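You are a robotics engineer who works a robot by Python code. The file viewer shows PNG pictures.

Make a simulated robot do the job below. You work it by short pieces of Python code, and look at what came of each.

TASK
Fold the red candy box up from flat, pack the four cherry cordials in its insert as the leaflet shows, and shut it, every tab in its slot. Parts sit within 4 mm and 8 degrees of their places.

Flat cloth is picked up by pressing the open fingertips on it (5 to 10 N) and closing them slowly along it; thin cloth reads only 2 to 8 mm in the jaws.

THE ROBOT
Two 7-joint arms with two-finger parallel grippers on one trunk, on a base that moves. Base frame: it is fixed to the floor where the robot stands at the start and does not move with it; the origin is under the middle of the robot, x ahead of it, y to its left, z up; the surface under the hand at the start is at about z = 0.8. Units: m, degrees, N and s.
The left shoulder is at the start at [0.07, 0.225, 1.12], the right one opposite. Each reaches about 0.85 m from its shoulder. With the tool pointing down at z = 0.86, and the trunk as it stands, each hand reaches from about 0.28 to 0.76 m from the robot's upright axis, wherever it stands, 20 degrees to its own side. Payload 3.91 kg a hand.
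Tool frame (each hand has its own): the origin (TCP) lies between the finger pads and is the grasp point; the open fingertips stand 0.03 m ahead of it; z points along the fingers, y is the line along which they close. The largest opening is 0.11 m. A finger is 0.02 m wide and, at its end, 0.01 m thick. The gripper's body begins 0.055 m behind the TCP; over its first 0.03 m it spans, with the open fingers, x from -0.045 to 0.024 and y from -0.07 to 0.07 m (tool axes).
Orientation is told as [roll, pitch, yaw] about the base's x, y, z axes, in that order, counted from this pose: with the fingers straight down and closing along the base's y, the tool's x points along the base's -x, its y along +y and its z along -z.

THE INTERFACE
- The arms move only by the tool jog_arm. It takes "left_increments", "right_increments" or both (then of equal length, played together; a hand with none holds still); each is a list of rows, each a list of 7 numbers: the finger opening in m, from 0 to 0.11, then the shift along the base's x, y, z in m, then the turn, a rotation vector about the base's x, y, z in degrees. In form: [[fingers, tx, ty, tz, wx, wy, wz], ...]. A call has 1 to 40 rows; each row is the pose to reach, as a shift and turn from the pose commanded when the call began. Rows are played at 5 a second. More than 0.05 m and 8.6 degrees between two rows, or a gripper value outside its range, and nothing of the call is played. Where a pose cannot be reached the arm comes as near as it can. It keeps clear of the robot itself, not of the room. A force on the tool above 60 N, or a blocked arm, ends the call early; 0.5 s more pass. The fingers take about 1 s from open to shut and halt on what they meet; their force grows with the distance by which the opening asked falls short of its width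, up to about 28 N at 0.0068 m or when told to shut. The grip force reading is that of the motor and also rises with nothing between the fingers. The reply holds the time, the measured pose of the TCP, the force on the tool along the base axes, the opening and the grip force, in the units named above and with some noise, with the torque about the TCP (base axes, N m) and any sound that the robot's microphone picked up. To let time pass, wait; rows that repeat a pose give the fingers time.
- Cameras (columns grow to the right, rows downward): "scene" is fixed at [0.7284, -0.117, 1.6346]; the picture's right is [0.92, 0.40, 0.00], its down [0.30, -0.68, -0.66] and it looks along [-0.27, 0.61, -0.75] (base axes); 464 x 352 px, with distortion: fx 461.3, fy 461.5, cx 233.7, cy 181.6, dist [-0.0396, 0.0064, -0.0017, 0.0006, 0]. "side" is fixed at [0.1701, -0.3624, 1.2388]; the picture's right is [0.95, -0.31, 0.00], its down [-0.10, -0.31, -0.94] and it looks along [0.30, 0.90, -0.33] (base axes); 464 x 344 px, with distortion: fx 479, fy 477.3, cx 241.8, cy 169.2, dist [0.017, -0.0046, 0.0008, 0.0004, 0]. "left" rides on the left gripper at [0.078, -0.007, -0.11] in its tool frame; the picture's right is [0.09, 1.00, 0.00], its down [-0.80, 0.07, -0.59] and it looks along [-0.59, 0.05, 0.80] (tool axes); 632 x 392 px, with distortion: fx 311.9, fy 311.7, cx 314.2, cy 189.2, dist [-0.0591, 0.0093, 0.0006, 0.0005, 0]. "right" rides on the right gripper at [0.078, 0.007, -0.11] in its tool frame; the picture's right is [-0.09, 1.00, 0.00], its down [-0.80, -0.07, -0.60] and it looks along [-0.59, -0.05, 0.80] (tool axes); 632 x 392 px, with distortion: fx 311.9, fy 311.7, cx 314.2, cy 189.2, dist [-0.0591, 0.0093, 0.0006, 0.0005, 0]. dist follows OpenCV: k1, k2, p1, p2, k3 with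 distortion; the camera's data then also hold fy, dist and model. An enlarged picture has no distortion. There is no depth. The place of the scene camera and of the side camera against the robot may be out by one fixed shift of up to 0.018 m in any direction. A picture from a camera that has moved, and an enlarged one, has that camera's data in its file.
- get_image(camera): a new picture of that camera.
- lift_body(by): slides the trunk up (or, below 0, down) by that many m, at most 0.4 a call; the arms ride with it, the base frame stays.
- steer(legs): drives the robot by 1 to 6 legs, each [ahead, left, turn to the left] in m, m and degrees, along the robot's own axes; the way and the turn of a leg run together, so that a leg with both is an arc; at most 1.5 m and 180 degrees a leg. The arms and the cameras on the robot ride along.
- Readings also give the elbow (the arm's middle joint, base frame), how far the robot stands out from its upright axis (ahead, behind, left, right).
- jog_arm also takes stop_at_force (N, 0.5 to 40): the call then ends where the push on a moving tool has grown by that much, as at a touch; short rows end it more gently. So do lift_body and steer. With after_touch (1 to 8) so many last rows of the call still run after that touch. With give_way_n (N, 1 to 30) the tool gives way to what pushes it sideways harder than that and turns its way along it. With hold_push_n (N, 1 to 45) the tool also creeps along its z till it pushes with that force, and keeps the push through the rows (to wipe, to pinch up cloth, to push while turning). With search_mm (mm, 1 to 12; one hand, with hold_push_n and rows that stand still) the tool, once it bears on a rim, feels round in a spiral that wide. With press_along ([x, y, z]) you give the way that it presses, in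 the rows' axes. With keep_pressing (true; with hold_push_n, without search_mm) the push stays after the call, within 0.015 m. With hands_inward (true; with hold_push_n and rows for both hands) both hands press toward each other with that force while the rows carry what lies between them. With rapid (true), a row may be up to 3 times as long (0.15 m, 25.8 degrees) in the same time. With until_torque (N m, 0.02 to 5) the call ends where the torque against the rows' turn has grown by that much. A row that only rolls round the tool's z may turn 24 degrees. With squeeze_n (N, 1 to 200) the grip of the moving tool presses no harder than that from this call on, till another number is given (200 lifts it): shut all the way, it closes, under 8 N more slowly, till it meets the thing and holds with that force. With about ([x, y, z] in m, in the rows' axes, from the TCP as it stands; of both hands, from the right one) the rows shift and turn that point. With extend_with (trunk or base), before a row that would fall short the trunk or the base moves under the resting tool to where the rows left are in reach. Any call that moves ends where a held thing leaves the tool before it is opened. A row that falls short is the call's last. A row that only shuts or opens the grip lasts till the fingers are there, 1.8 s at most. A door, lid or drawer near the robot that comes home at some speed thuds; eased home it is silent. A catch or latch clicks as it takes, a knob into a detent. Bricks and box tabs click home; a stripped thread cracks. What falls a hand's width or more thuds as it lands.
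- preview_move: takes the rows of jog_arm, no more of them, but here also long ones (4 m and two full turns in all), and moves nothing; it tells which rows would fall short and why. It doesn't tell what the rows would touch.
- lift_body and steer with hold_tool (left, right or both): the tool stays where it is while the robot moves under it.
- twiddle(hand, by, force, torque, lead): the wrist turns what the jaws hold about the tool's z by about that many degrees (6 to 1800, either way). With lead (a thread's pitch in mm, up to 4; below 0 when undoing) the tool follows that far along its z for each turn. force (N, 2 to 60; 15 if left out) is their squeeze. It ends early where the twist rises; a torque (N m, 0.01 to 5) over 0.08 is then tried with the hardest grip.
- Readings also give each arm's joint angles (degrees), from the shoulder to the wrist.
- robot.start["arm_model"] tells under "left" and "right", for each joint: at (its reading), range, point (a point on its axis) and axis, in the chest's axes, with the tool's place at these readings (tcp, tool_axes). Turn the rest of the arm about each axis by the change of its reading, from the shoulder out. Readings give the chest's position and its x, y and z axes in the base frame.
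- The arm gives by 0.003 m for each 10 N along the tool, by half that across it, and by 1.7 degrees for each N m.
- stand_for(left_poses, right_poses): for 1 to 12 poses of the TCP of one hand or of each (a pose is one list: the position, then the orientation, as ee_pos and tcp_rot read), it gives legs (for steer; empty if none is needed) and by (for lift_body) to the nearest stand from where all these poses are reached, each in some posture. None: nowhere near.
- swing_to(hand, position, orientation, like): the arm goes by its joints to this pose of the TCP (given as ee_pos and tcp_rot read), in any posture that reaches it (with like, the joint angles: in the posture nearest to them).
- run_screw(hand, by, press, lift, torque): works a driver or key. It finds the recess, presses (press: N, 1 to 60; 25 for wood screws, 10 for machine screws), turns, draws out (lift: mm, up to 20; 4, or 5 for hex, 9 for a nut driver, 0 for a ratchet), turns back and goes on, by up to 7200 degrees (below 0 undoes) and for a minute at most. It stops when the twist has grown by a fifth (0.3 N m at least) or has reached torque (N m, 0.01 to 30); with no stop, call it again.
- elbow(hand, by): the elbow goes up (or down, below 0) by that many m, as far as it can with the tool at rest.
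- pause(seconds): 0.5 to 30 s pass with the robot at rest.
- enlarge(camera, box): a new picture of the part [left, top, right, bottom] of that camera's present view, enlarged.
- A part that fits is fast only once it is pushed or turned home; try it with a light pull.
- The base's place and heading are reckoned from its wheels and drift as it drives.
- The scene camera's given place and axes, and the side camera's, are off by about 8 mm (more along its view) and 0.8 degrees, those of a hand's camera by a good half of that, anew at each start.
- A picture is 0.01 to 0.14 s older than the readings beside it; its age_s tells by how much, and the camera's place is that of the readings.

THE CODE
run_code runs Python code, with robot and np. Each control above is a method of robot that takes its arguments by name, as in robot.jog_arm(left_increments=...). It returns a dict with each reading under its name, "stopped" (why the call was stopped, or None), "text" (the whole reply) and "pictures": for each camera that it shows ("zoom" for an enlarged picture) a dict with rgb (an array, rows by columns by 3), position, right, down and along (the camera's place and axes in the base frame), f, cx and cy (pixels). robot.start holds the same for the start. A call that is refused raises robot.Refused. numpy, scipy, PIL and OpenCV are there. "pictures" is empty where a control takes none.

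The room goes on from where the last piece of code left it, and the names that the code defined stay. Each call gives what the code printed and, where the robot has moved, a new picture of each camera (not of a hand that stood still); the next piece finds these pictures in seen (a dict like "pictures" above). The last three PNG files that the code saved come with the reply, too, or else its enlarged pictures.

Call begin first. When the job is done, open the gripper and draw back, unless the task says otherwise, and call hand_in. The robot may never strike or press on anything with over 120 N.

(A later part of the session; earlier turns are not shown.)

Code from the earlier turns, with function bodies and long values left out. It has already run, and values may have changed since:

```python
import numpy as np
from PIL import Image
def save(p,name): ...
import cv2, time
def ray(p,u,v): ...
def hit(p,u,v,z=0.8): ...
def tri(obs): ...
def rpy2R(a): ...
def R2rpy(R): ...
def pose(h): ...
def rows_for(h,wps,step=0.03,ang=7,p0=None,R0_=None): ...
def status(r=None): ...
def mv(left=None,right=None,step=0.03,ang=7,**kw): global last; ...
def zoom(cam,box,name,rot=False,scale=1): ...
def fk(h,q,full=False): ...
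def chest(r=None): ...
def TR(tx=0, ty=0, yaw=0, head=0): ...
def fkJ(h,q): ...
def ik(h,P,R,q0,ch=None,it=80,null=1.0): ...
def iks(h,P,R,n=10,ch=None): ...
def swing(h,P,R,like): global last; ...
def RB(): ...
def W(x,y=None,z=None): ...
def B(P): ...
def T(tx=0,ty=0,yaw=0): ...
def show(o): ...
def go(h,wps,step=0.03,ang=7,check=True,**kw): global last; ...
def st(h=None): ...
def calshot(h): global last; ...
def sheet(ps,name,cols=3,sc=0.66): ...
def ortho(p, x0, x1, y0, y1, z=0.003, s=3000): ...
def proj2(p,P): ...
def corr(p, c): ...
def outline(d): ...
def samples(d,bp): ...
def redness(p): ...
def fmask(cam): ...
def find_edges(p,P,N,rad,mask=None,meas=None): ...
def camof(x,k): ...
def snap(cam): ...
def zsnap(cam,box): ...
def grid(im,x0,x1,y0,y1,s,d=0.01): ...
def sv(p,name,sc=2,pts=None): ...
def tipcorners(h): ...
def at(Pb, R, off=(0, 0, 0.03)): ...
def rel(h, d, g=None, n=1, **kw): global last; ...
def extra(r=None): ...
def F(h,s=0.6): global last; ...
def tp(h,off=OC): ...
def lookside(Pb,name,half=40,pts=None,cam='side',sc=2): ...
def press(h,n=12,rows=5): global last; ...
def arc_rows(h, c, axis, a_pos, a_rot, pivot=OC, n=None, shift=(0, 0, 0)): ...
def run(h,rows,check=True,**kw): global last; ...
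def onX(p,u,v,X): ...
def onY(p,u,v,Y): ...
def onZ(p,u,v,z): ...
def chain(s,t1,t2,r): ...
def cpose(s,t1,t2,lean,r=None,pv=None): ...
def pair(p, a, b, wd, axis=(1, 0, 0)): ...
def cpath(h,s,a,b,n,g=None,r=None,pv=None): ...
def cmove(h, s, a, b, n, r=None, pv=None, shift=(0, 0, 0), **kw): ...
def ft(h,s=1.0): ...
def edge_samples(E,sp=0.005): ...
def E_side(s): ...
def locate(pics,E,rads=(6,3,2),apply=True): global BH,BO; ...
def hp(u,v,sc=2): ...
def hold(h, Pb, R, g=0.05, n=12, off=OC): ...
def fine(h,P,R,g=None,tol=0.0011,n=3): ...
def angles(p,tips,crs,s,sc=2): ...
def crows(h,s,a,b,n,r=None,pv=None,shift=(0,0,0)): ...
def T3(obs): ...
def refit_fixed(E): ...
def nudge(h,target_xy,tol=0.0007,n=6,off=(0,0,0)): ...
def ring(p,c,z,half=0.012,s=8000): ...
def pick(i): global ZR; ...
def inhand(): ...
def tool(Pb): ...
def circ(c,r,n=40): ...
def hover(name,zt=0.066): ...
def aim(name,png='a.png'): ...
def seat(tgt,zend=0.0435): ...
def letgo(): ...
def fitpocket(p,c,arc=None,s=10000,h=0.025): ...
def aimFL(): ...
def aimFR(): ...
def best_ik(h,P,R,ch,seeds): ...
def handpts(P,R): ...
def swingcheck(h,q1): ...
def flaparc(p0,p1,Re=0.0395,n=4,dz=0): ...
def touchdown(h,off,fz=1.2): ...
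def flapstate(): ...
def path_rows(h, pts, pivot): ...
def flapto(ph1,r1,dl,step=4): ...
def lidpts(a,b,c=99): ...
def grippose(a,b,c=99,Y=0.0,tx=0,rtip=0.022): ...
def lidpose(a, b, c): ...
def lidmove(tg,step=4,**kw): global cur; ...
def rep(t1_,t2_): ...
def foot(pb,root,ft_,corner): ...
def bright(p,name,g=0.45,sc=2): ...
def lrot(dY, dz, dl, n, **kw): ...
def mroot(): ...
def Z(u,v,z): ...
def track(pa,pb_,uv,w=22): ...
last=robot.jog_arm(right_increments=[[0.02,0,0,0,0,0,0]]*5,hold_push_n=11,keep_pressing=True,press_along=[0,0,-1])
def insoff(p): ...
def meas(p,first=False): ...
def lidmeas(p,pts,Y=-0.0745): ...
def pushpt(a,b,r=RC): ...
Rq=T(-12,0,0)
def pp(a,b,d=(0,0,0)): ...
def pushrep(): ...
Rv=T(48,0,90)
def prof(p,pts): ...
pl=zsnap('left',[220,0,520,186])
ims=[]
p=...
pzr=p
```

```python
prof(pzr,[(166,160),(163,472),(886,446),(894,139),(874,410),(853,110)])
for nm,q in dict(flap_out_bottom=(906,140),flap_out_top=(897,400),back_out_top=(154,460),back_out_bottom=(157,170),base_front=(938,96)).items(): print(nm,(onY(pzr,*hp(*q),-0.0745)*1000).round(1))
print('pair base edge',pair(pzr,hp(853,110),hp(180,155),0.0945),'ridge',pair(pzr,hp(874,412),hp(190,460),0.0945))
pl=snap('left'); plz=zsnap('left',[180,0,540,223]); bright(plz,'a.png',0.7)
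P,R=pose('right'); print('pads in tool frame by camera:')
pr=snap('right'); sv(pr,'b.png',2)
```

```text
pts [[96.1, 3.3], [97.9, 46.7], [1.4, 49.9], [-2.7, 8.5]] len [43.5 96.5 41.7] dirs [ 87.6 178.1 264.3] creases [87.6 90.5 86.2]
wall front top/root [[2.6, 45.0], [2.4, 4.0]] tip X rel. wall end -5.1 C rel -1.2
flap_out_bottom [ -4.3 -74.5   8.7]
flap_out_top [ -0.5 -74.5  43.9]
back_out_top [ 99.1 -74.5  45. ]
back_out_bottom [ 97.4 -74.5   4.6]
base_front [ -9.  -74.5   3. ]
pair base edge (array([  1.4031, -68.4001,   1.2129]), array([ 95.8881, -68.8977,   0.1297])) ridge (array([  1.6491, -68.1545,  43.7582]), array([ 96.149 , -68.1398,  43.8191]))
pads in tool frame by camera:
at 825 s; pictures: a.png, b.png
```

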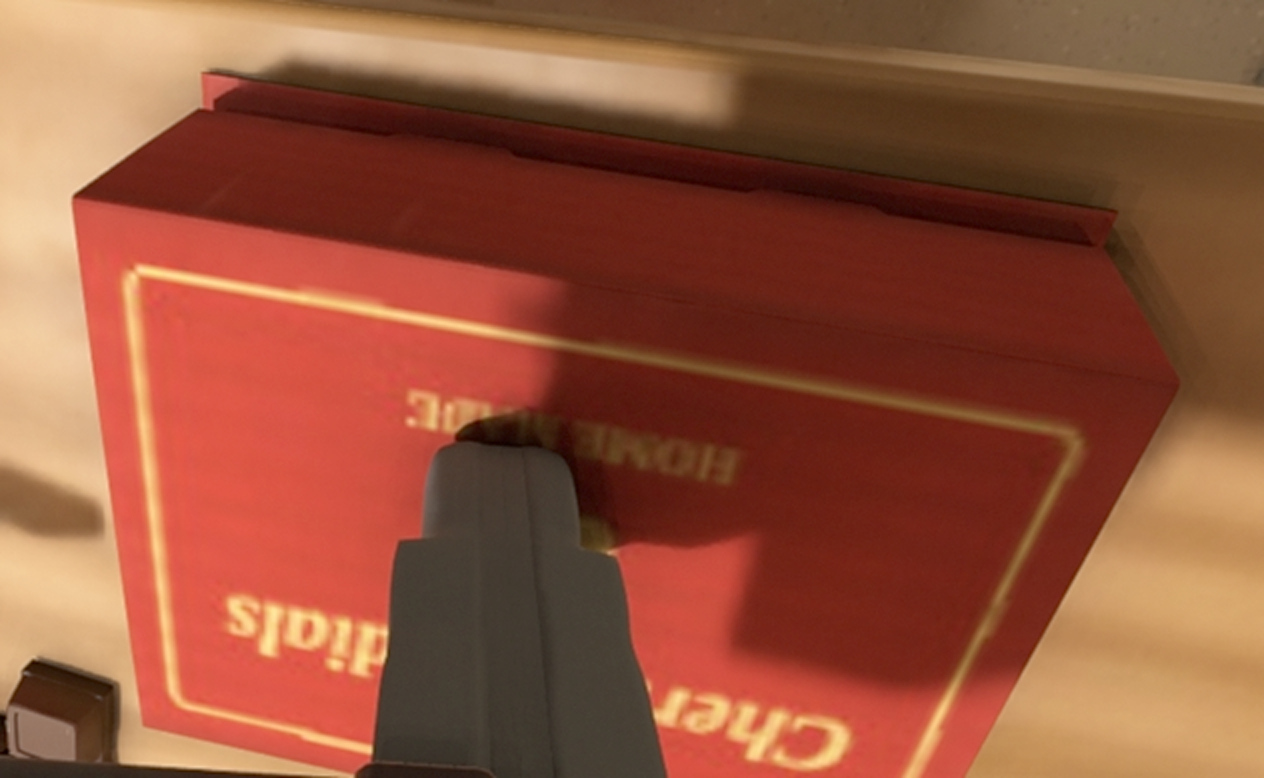

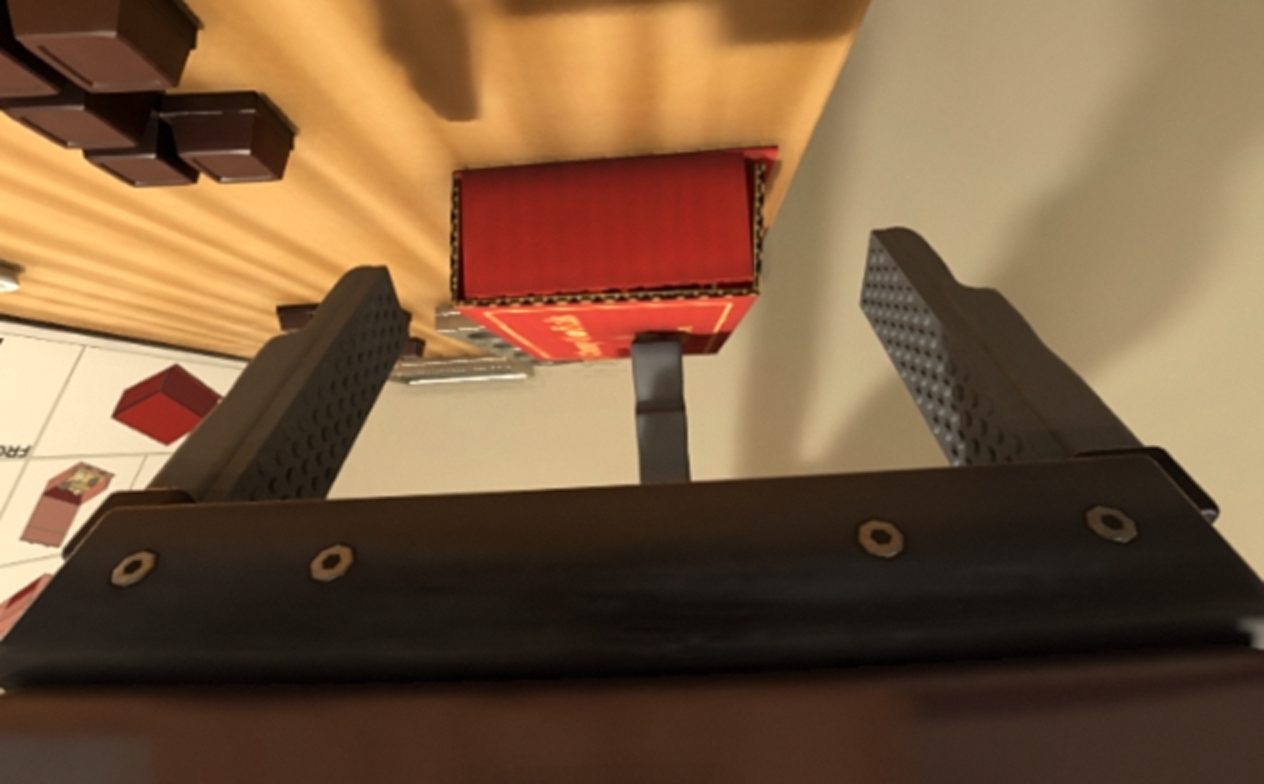

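```python
fr=onZ(plz,*hp(203,73),0.003); fl=onZ(plz,*hp(1117,210),0.003); print('base front corners',(fr*1000).round(1),(fl*1000).round(1))
Rf=T(35,-28,90)
cor=np.array([[x,y,0.03] for x in(-.009,.009) for y in(-.009,.009)]); off_=(cor-[0,0,0.03])@Rf.T@RB(); print((off_*1000).round(1))
kc=np.argmax(off_[:,0]-0.2*off_[:,2]); CP=tuple(cor[kc]); print('contact corner',CP)
Pf=at((-0.016,-0.035,0.019),Rf,CP); hpn=handpts(Pf,Rf); print((hpn*1000).round()[[0,1,2,3,4,5,6,7,12,13,14,15]])
wpf=[(at((0.0,-0.125,0.07),T(42,-12,90)),T(42,-12,90),0.0),(at((-0.03,-0.09,0.05),Rf,CP),Rf,0.0),(at((-0.022,-0.035,0.03),Rf,CP),Rf,0.0),(Pf,Rf,0.0)]
print(robot.preview_move(right_increments=rows_for('right',wpf+[(at((0.004,-0.035,0.019),Rf,CP),Rf)],step=0.02))['text'])
q,e,m,pts=ik('right',Pf,Rf,np.array(last['right_joint angles'])); print(q.round(),e,m,B(pts[3]).round(2),B(pts[5]).round(2))
print('left hand',(handpts(*pose('left'))*1000).round()[[0,2,4,6,12,13,14,15]])
```

```text
base front corners [ -8.  -71.1   3. ] [-7.2 79.   3. ]
[[  5.5   7.4   8.8]
 [-10.4   7.4   0.3]
 [ 10.4  -7.4  -0.3]
 [ -5.5  -7.4  -8.8]]
contact corner (np.float64(0.009), np.float64(-0.009), np.float64(0.03))
[[  -9.  -40.  136.]
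 [ -31.  -71.  176.]
 [-133.  -40.   71.]
 [-154.  -71.  111.]
 [   9.  -96.  102.]
 [ -12. -128.  141.]
 [-114.  -96.   36.]
 [-136. -128.   76.]
 [ -28. -178.   65.]
 [ -43. -201.   94.]
 [ -63. -178.   46.]
 [ -79. -201.   75.]]
every row is in reach
[ -4.  32. -78. 116.  21. -42. -37.] 2.607399605677454e-16 27.91705360810481 [-0.2  -0.5   0.23] [-0.11 -0.15  0.18]
left hand [[ 79. -57. 148.]
 [ 79.  80. 119.]
 [ 10. -57. 148.]
 [ 10.  80. 118.]
 [-66.  -1. 171.]
 [-67.   7. 210.]
 [-67.  38. 163.]
 [-67.  46. 202.]]
at 825 s; pictures: scene, side
```

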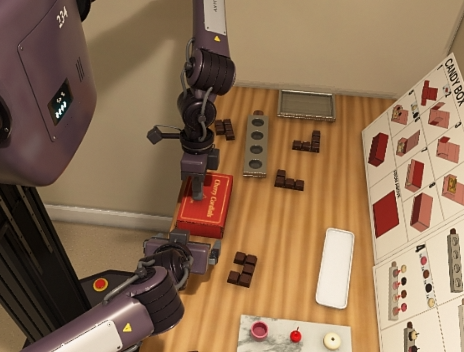

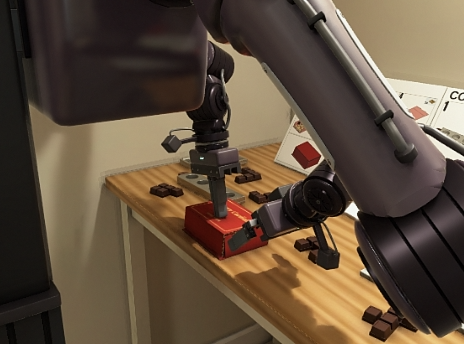

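```python
rel('right',(0,0,0.005),g=0.0,n=5)
YF=-0.048
wpf=[(at((0.0,-0.125,0.07),T(42,-12,90)),T(42,-12,90),0.0),(at((-0.03,-0.095,0.05),Rf,CP),Rf,0.0),(at((-0.024,YF,0.03),Rf,CP),Rf,0.0),(at((-0.012,YF,0.020),Rf,CP),Rf,0.0)]
go('right',wpf,step=0.012,ang=5); pushrep(); print('CP',(tp('right',CP)*1000).round(1)); st()
plz=zsnap('left',[180,0,540,223]); bright(plz,'a.png',0.7)
pr=snap('right'); sv(pr,'b.png',2)
```

```text
OC [24.2 -6.1 50.1] F [ 0.2 -0.5  1.6] holder [ 0.2  0.  -0.4] [-23.5 -41.3  20. ]
CP [-13.2 -48.7  19.6]
left B [34.   0.3 79.5] tip [34.2 -6.  50.2] rpy [-12.2  -0.4   0.3] F [ 0.2 -0.5  1.6] w 0.0001 g 22.3 q [80, 51, -117, 127, -52, -22, 156]
right B [-35.  -58.5  41.8] tip [-23.5 -41.3  20. ] rpy [-32.6 -30.5 107.9] F [ 0.2  0.  -0.4] w 0.0 g 13.9 q [-13, 32, -68, 118, 15, -40, -42]
at 831 s; pictures: scene, right, side, a.png, b.png
```

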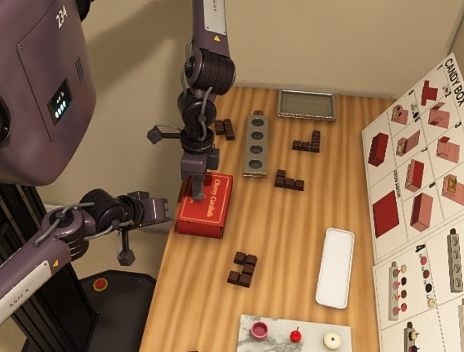

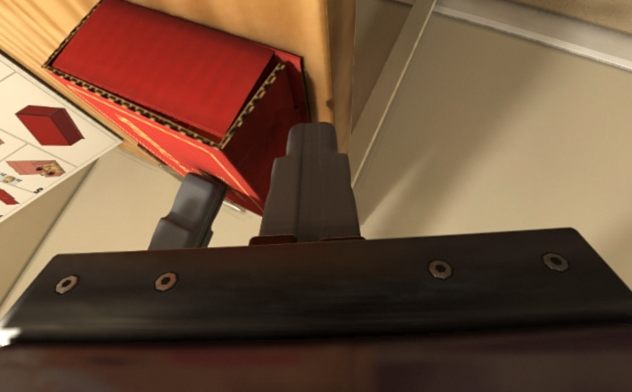

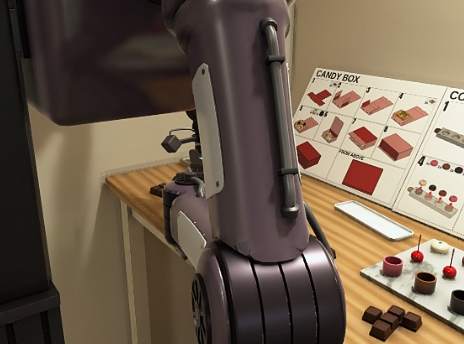

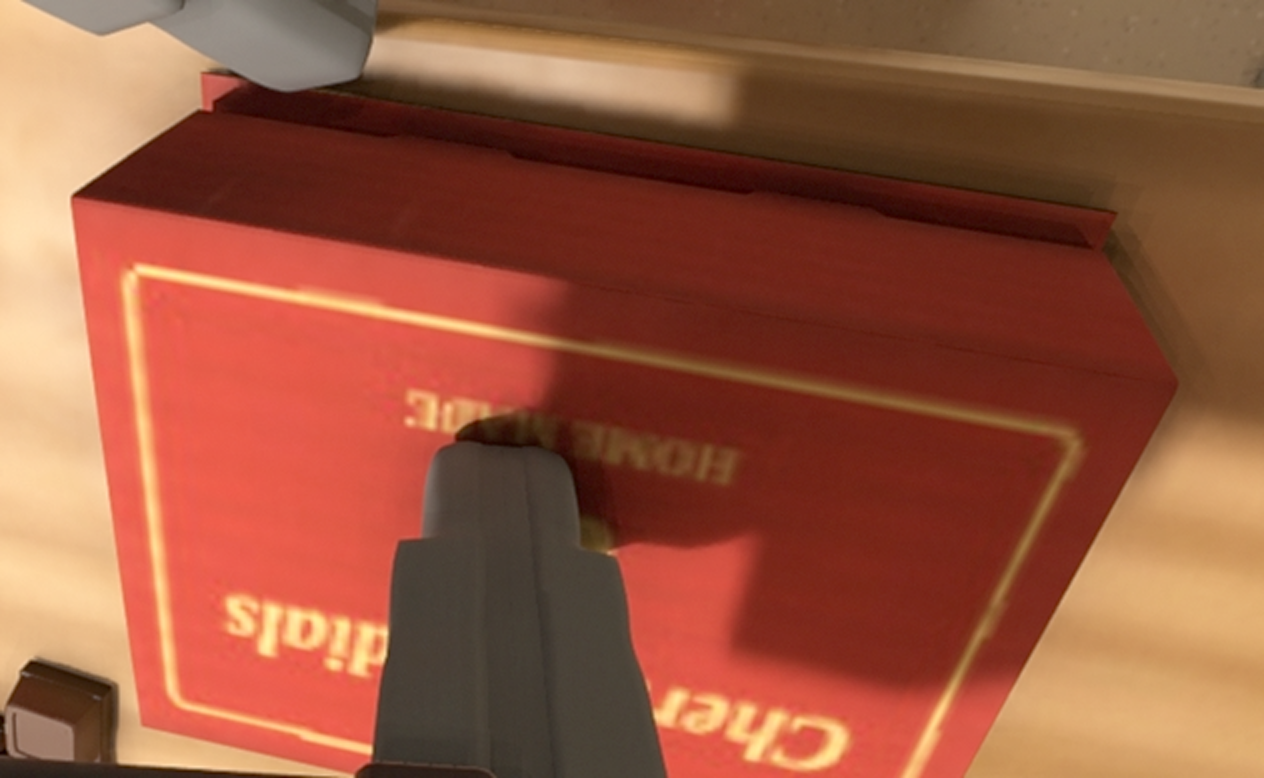

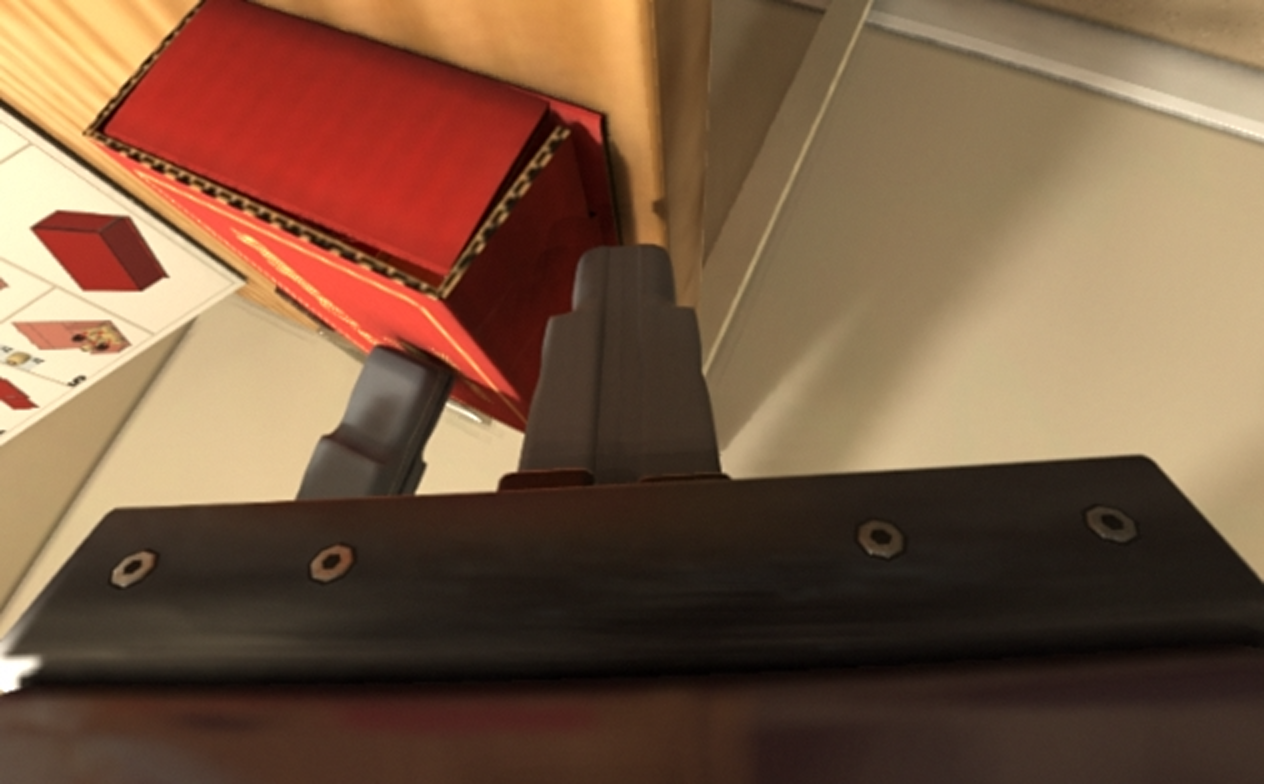

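```python
rel('right',(0.007,0,0),n=4)
ims=[]
for i in range(4):
    rel('right',(0.0013,0,0),n=2); extra(); f=F('right',0.5); print('CP',(tp('right',CP)*1000).round(1),f.round(1),'left',(np.array(last['left_ft_force'])@RB()).round(1))
    p=zsnap('left',[230,0,510,174]); ims.append((np.asarray(p['rgb'])[20:200]/255.)**0.55*255)
    if f[0]<-2.5: break
Image.fromarray(cv2.resize(np.vstack(ims).astype(np.uint8),None,fx=1.6,fy=1.6,interpolation=cv2.INTER_CUBIC)).save('a.png')
pzr=zsnap('right',[200,30,380,142]); bright(pzr,'b.png',0.6)
```

```text
CP [ -4.4 -47.9  20.2] [-0.7  0.2  0. ] left [0.2 0.1 2.1]
CP [ -3.4 -47.5  20. ] [-0.3 -0.7  0.3] left [-0.2 -0.3  1.3]
CP [ -1.9 -48.2  20.6] [-0.7 -0.1 -0.4] left [-0.3 -0.2  1.5]
CP [ -0.1 -48.6  19.9] [ 0.1 -0.3  0.2] left [-0.2  1.4 -0.6]
at 836 s; pictures: scene, right, side, a.png, b.png
```

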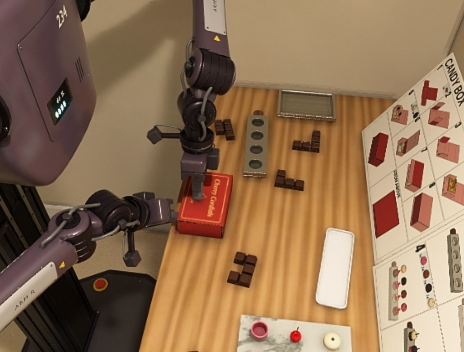

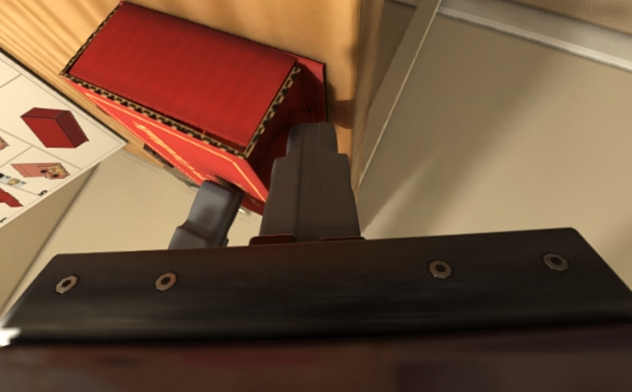

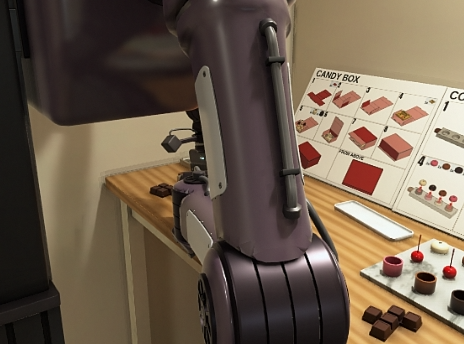

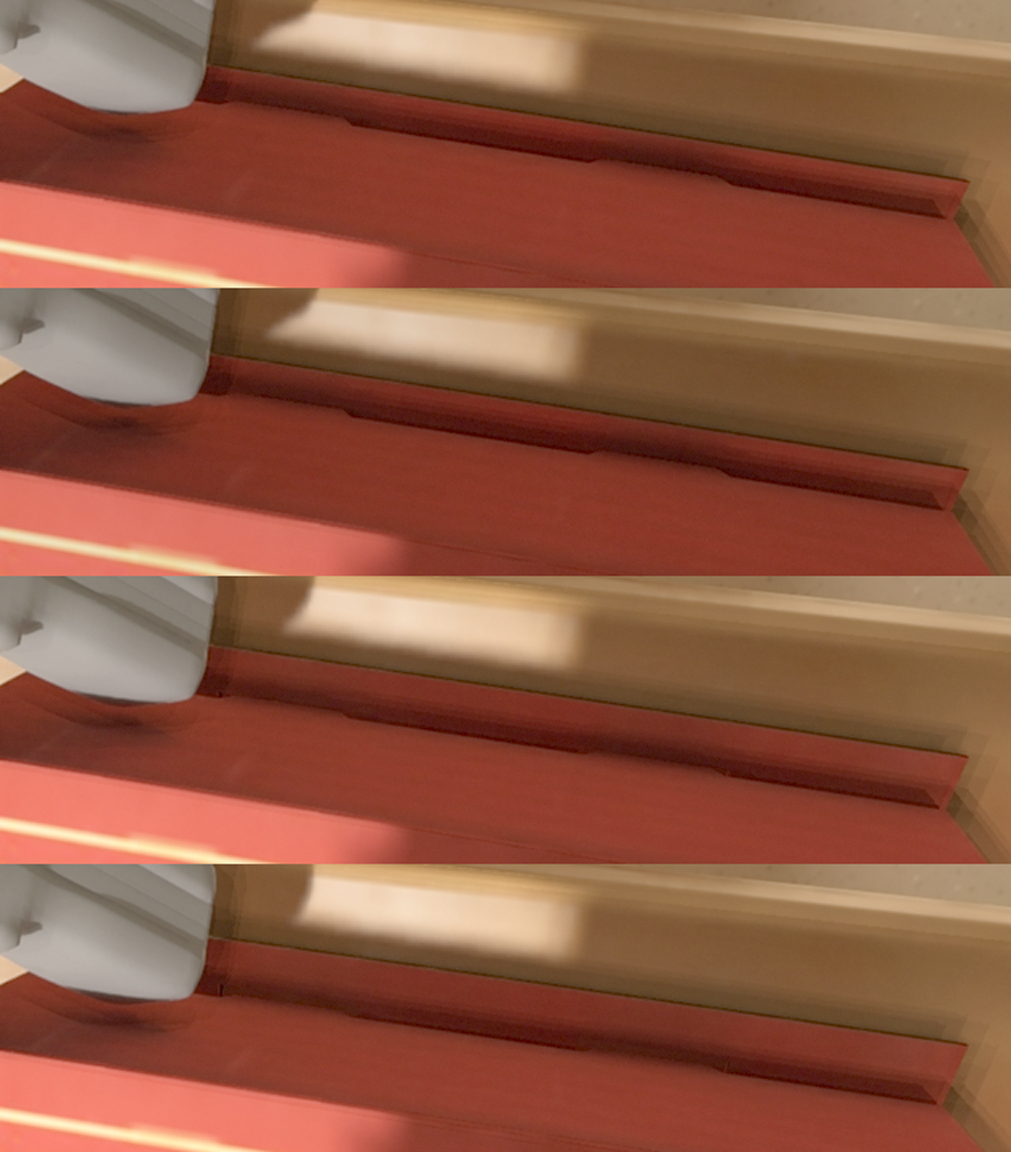

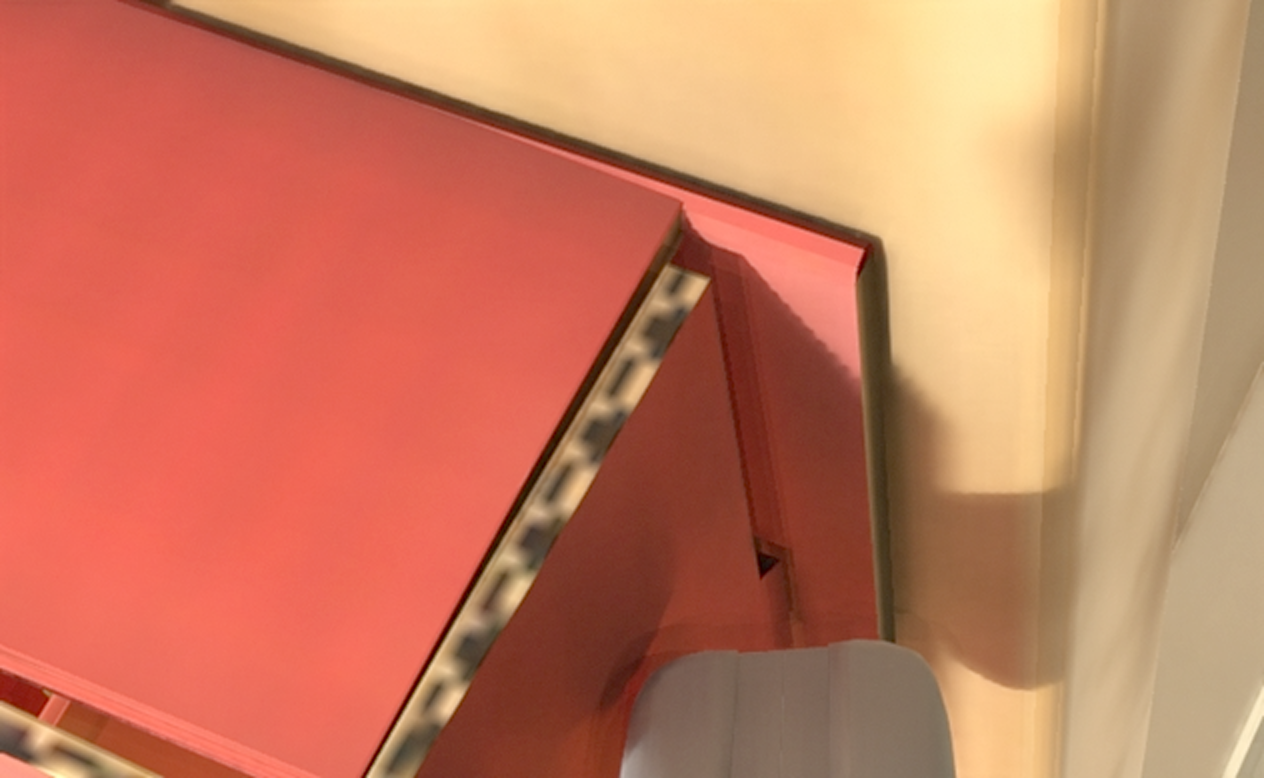

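```python
for i in range(7):
    rel('left',(0,0,-0.0012),n=2); extra(); pushrep()
    if np.array(last['left_ft_force'])[2]>8: break
plz=zsnap('left',[180,0,540,223]); bright(plz,'a.png',0.6)
pzr=zsnap('right',[200,30,380,142]); bright(pzr,'b.png',0.6)
```

```text
OC [23.3 -5.2 50.6] F [ 0.4 -1.4  1. ] holder [ 0.1 -0.7  0.8] [-10.5 -41.4  20.2]
>> heard: click, click
OC [23.6 -5.1 50.6] F [ 0.5 -1.   3.1] holder [ 0.2 -0.5 -0.6] [-10.6 -41.5  20.2]
OC [23.5 -5.1 50.4] F [-0.1 -1.8  4.1] holder [0.9 0.7 0. ] [-10.6 -41.5  20.2]
OC [23.5 -5.5 49.4] F [-0.3  0.9  5.7] holder [-0.3 -0.5  0.1] [-10.7 -41.4  20.2]
OC [23.5 -5.5 49.2] F [-0.4  0.2  7.4] holder [-0.1  0.2 -0.7] [-10.7 -41.4  20.3]
OC [23.6 -6.2 47.9] F [-0.2 -0.   9.8] holder [ 0.2  0.  -0.8] [-10.8 -41.4  20.3]
at 843 s; pictures: scene, left, side, a.png, b.png
```

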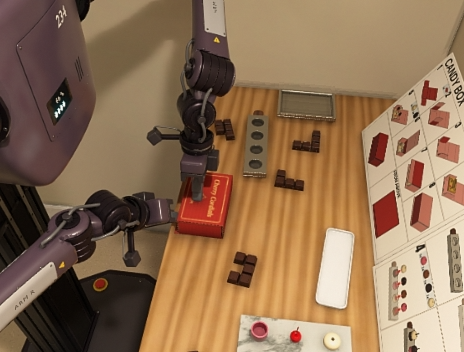

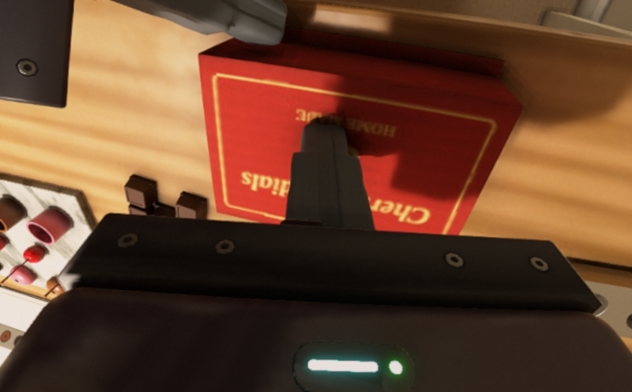

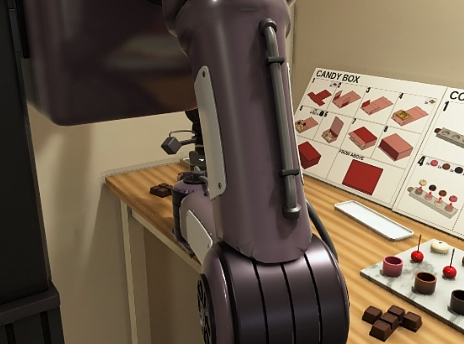

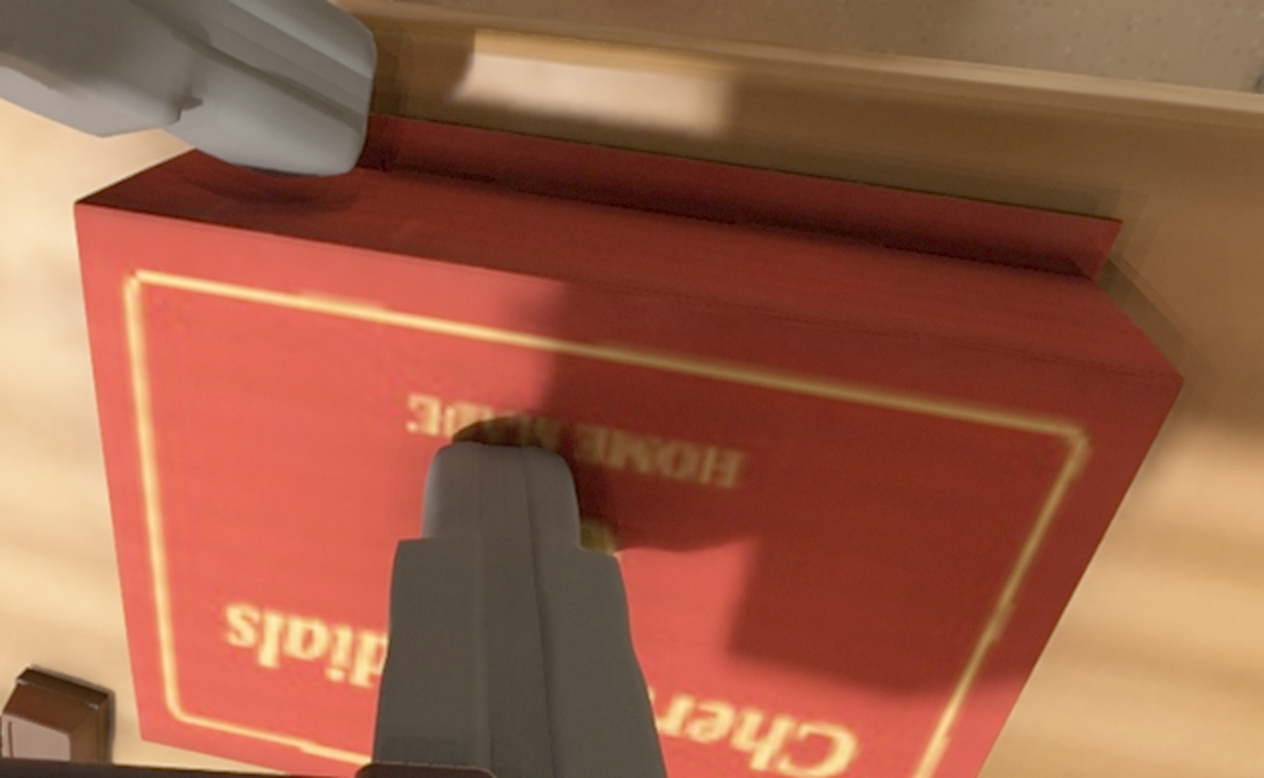

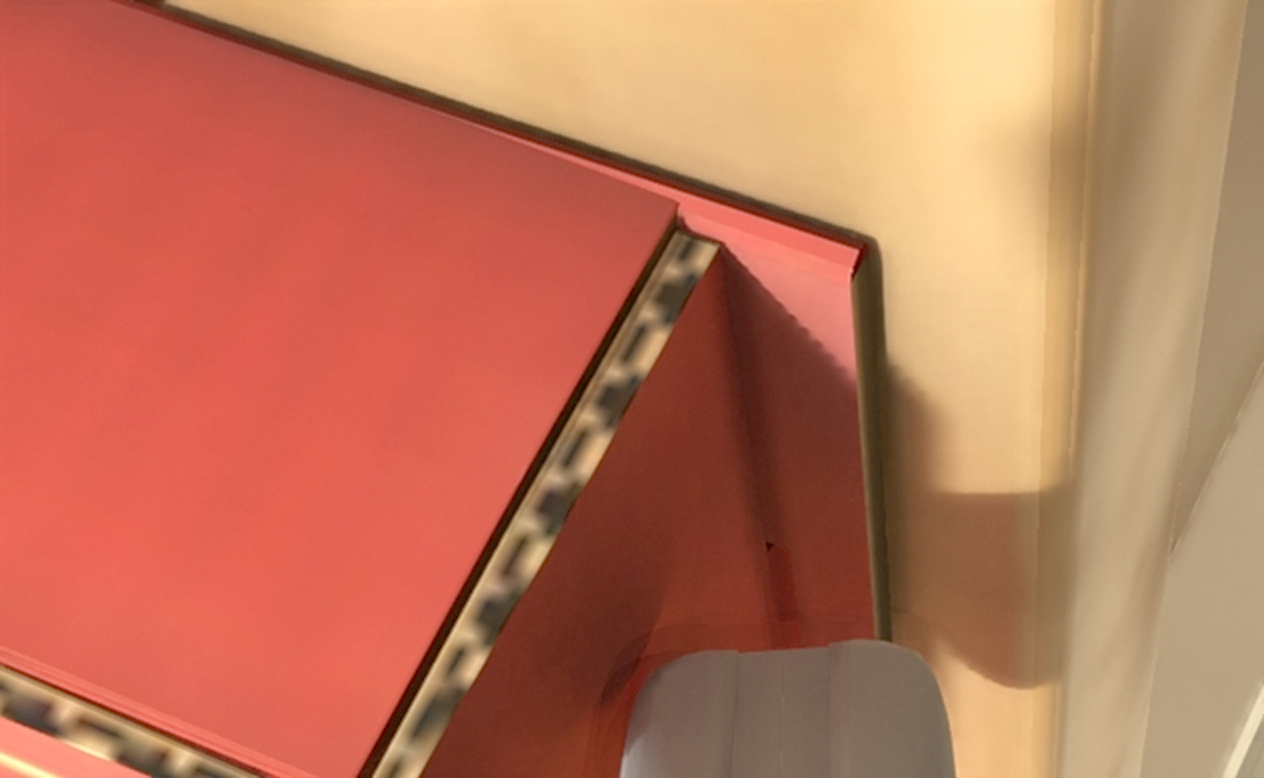

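```python
rel('right',(-0.016,0,0.004),n=4)
go('right',[(at((-0.03,-0.10,0.055),Rf,CP),Rf,0.0),(at((0.0,-0.135,0.075),T(42,-12,90)),T(42,-12,90),0.0),(at((0.045,-0.135,0.062),Rv),Rv,0.0)],step=0.015,ang=6)
rel('right',(0,0,0),g=0.108,n=5); pushrep()
p0=zsnap('right',[200,55,450,210])
rel('left',(0,0,0.006),n=8); extra(); pushrep()
rel('left',(0,0,0.04),n=6); extra(); pushrep()
p1=zsnap('right',[200,55,450,210])
Image.fromarray(np.vstack([p0['rgb'],p1['rgb']]).astype(np.uint8)).save('a.png')
plz=zsnap('left',[170,0,530,223]); bright(plz,'b.png',0.6)
pb=lookside((0.02,0.0,0.02),'c.png',half=55)
```

```text
OC [23.6 -6.3 47.9] F [-0.5  1.4  9.2] holder [-0.   0.2  0.5] [  44.  -137.5   62.9]
OC [24.4 -5.1 50.2] F [ 0.3 -0.5  0.1] holder [ 0.4 -0.4 -0.6] [  44.2 -137.4   62.9]
OC [24.9 -5.8 90.4] F [-0.6 -0.4 -0.3] holder [ 0.1 -0.5 -0.4] [  44.3 -137.3   62.9]
at 855 s; pictures: scene, right, left, side, a.png, b.png, c.png
```

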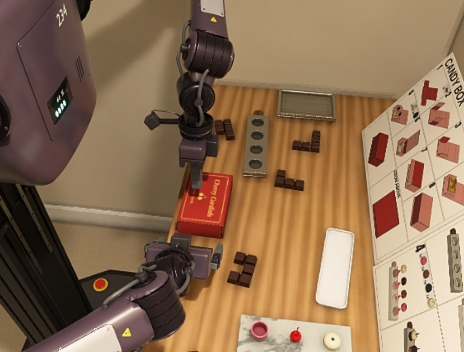

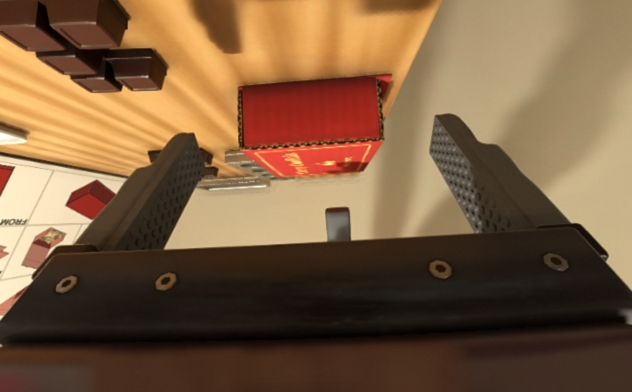

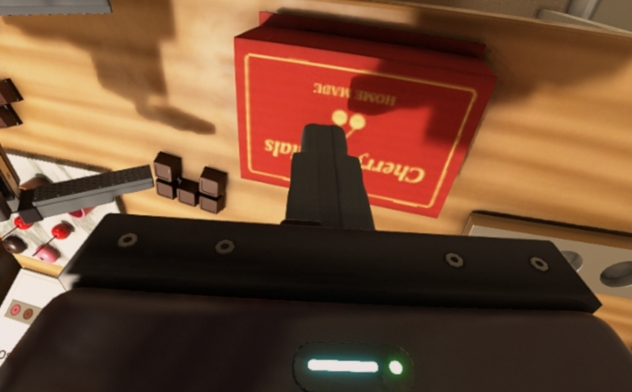

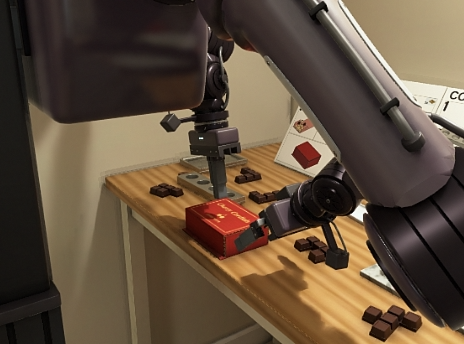

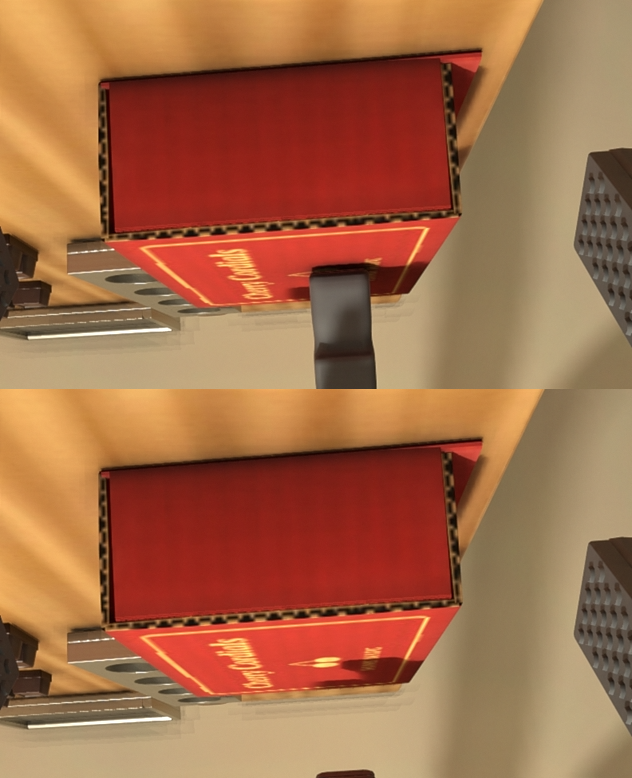

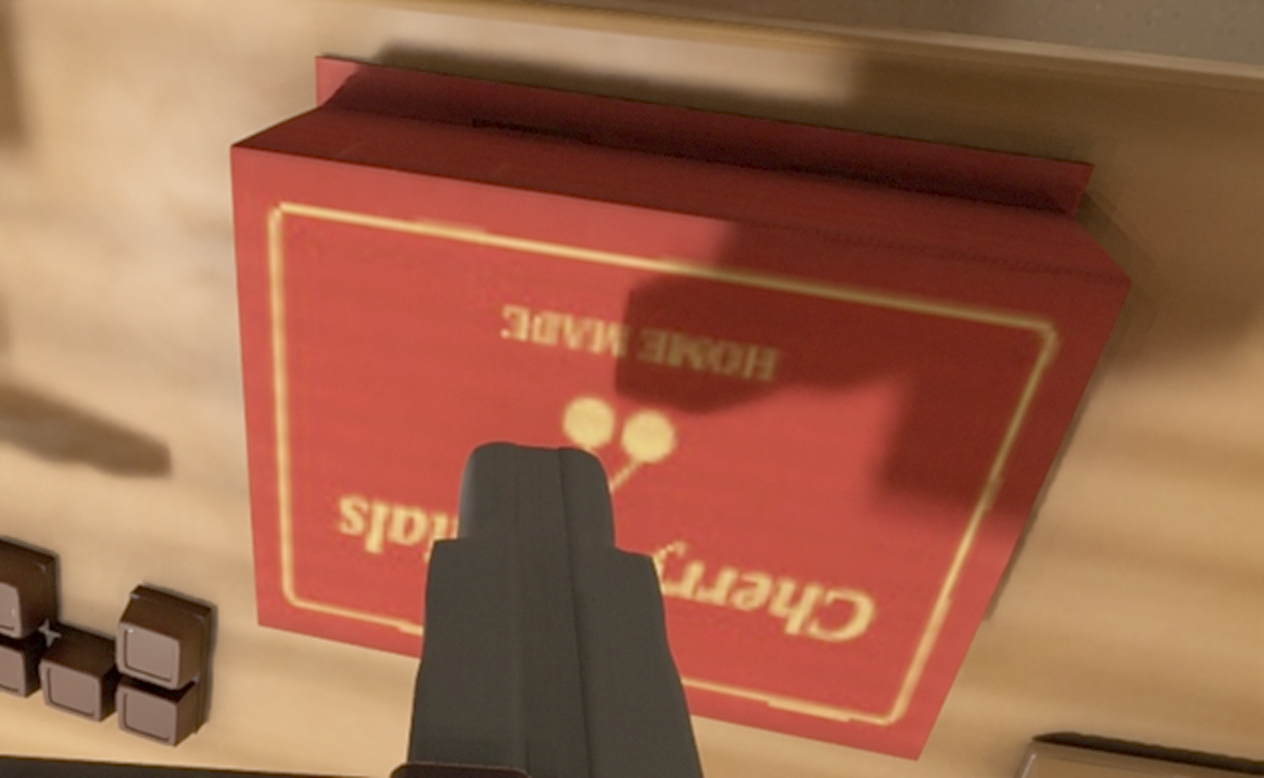

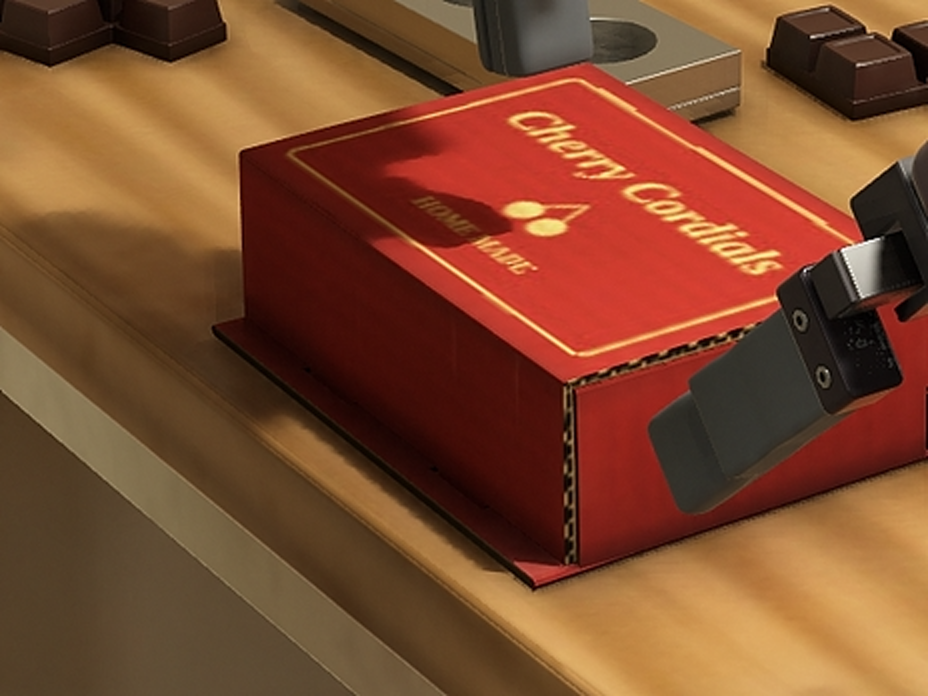

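```python
go('right',[(at((0.04,-0.16,0.13),T(35,0,90)),T(35,0,90),0.108),(at((0.04,-0.24,0.22),T(20,0,90)),T(20,0,90),0.108)],step=0.025,ang=5)
Rl=T(-40,0,-90)
go('left',[(at((0.04,0.04,0.13),T(-18,0,-20)),T(-18,0,-20),0.0),(at((0.05,0.09,0.12),T(-30,0,-70)),T(-30,0,-70),0.108),(at((0.05,0.115,0.085),Rl),Rl,0.108)],step=0.02,ang=6); st()
print(last['stands out'])
plz=zsnap('left',[190,10,450,171]); bright(plz,'a.png',0.65)
pb=lookside((0.03,0.0,0.02),'b.png',half=55)
pc=lookside((0.05,0.0,0.025),'c.png',half=50,cam='scene')
```

```text
left B [ 49.7 136.1 107.1] tip [ 49.9 116.9  84.1] rpy [  0.5 -39.9 -90. ] F [ 0.1 -0.   1. ] w 0.1078 g 0.0 q [85, 88, -123, 117, -39, 21, 23]
right B [  40.8 -246.7  246.6] tip [  40.9 -236.6  218.4] rpy [ -0.1 -19.7  89.9] F [-0.4  0.6  0.1] w 0.1077 g 0.0 q [62, 62, -60, 144, -83, -1, 79]
[0.38, 0.265, 0.591, 0.551]
at 861 s; pictures: scene, right, left, side, a.png, b.png, c.png
```

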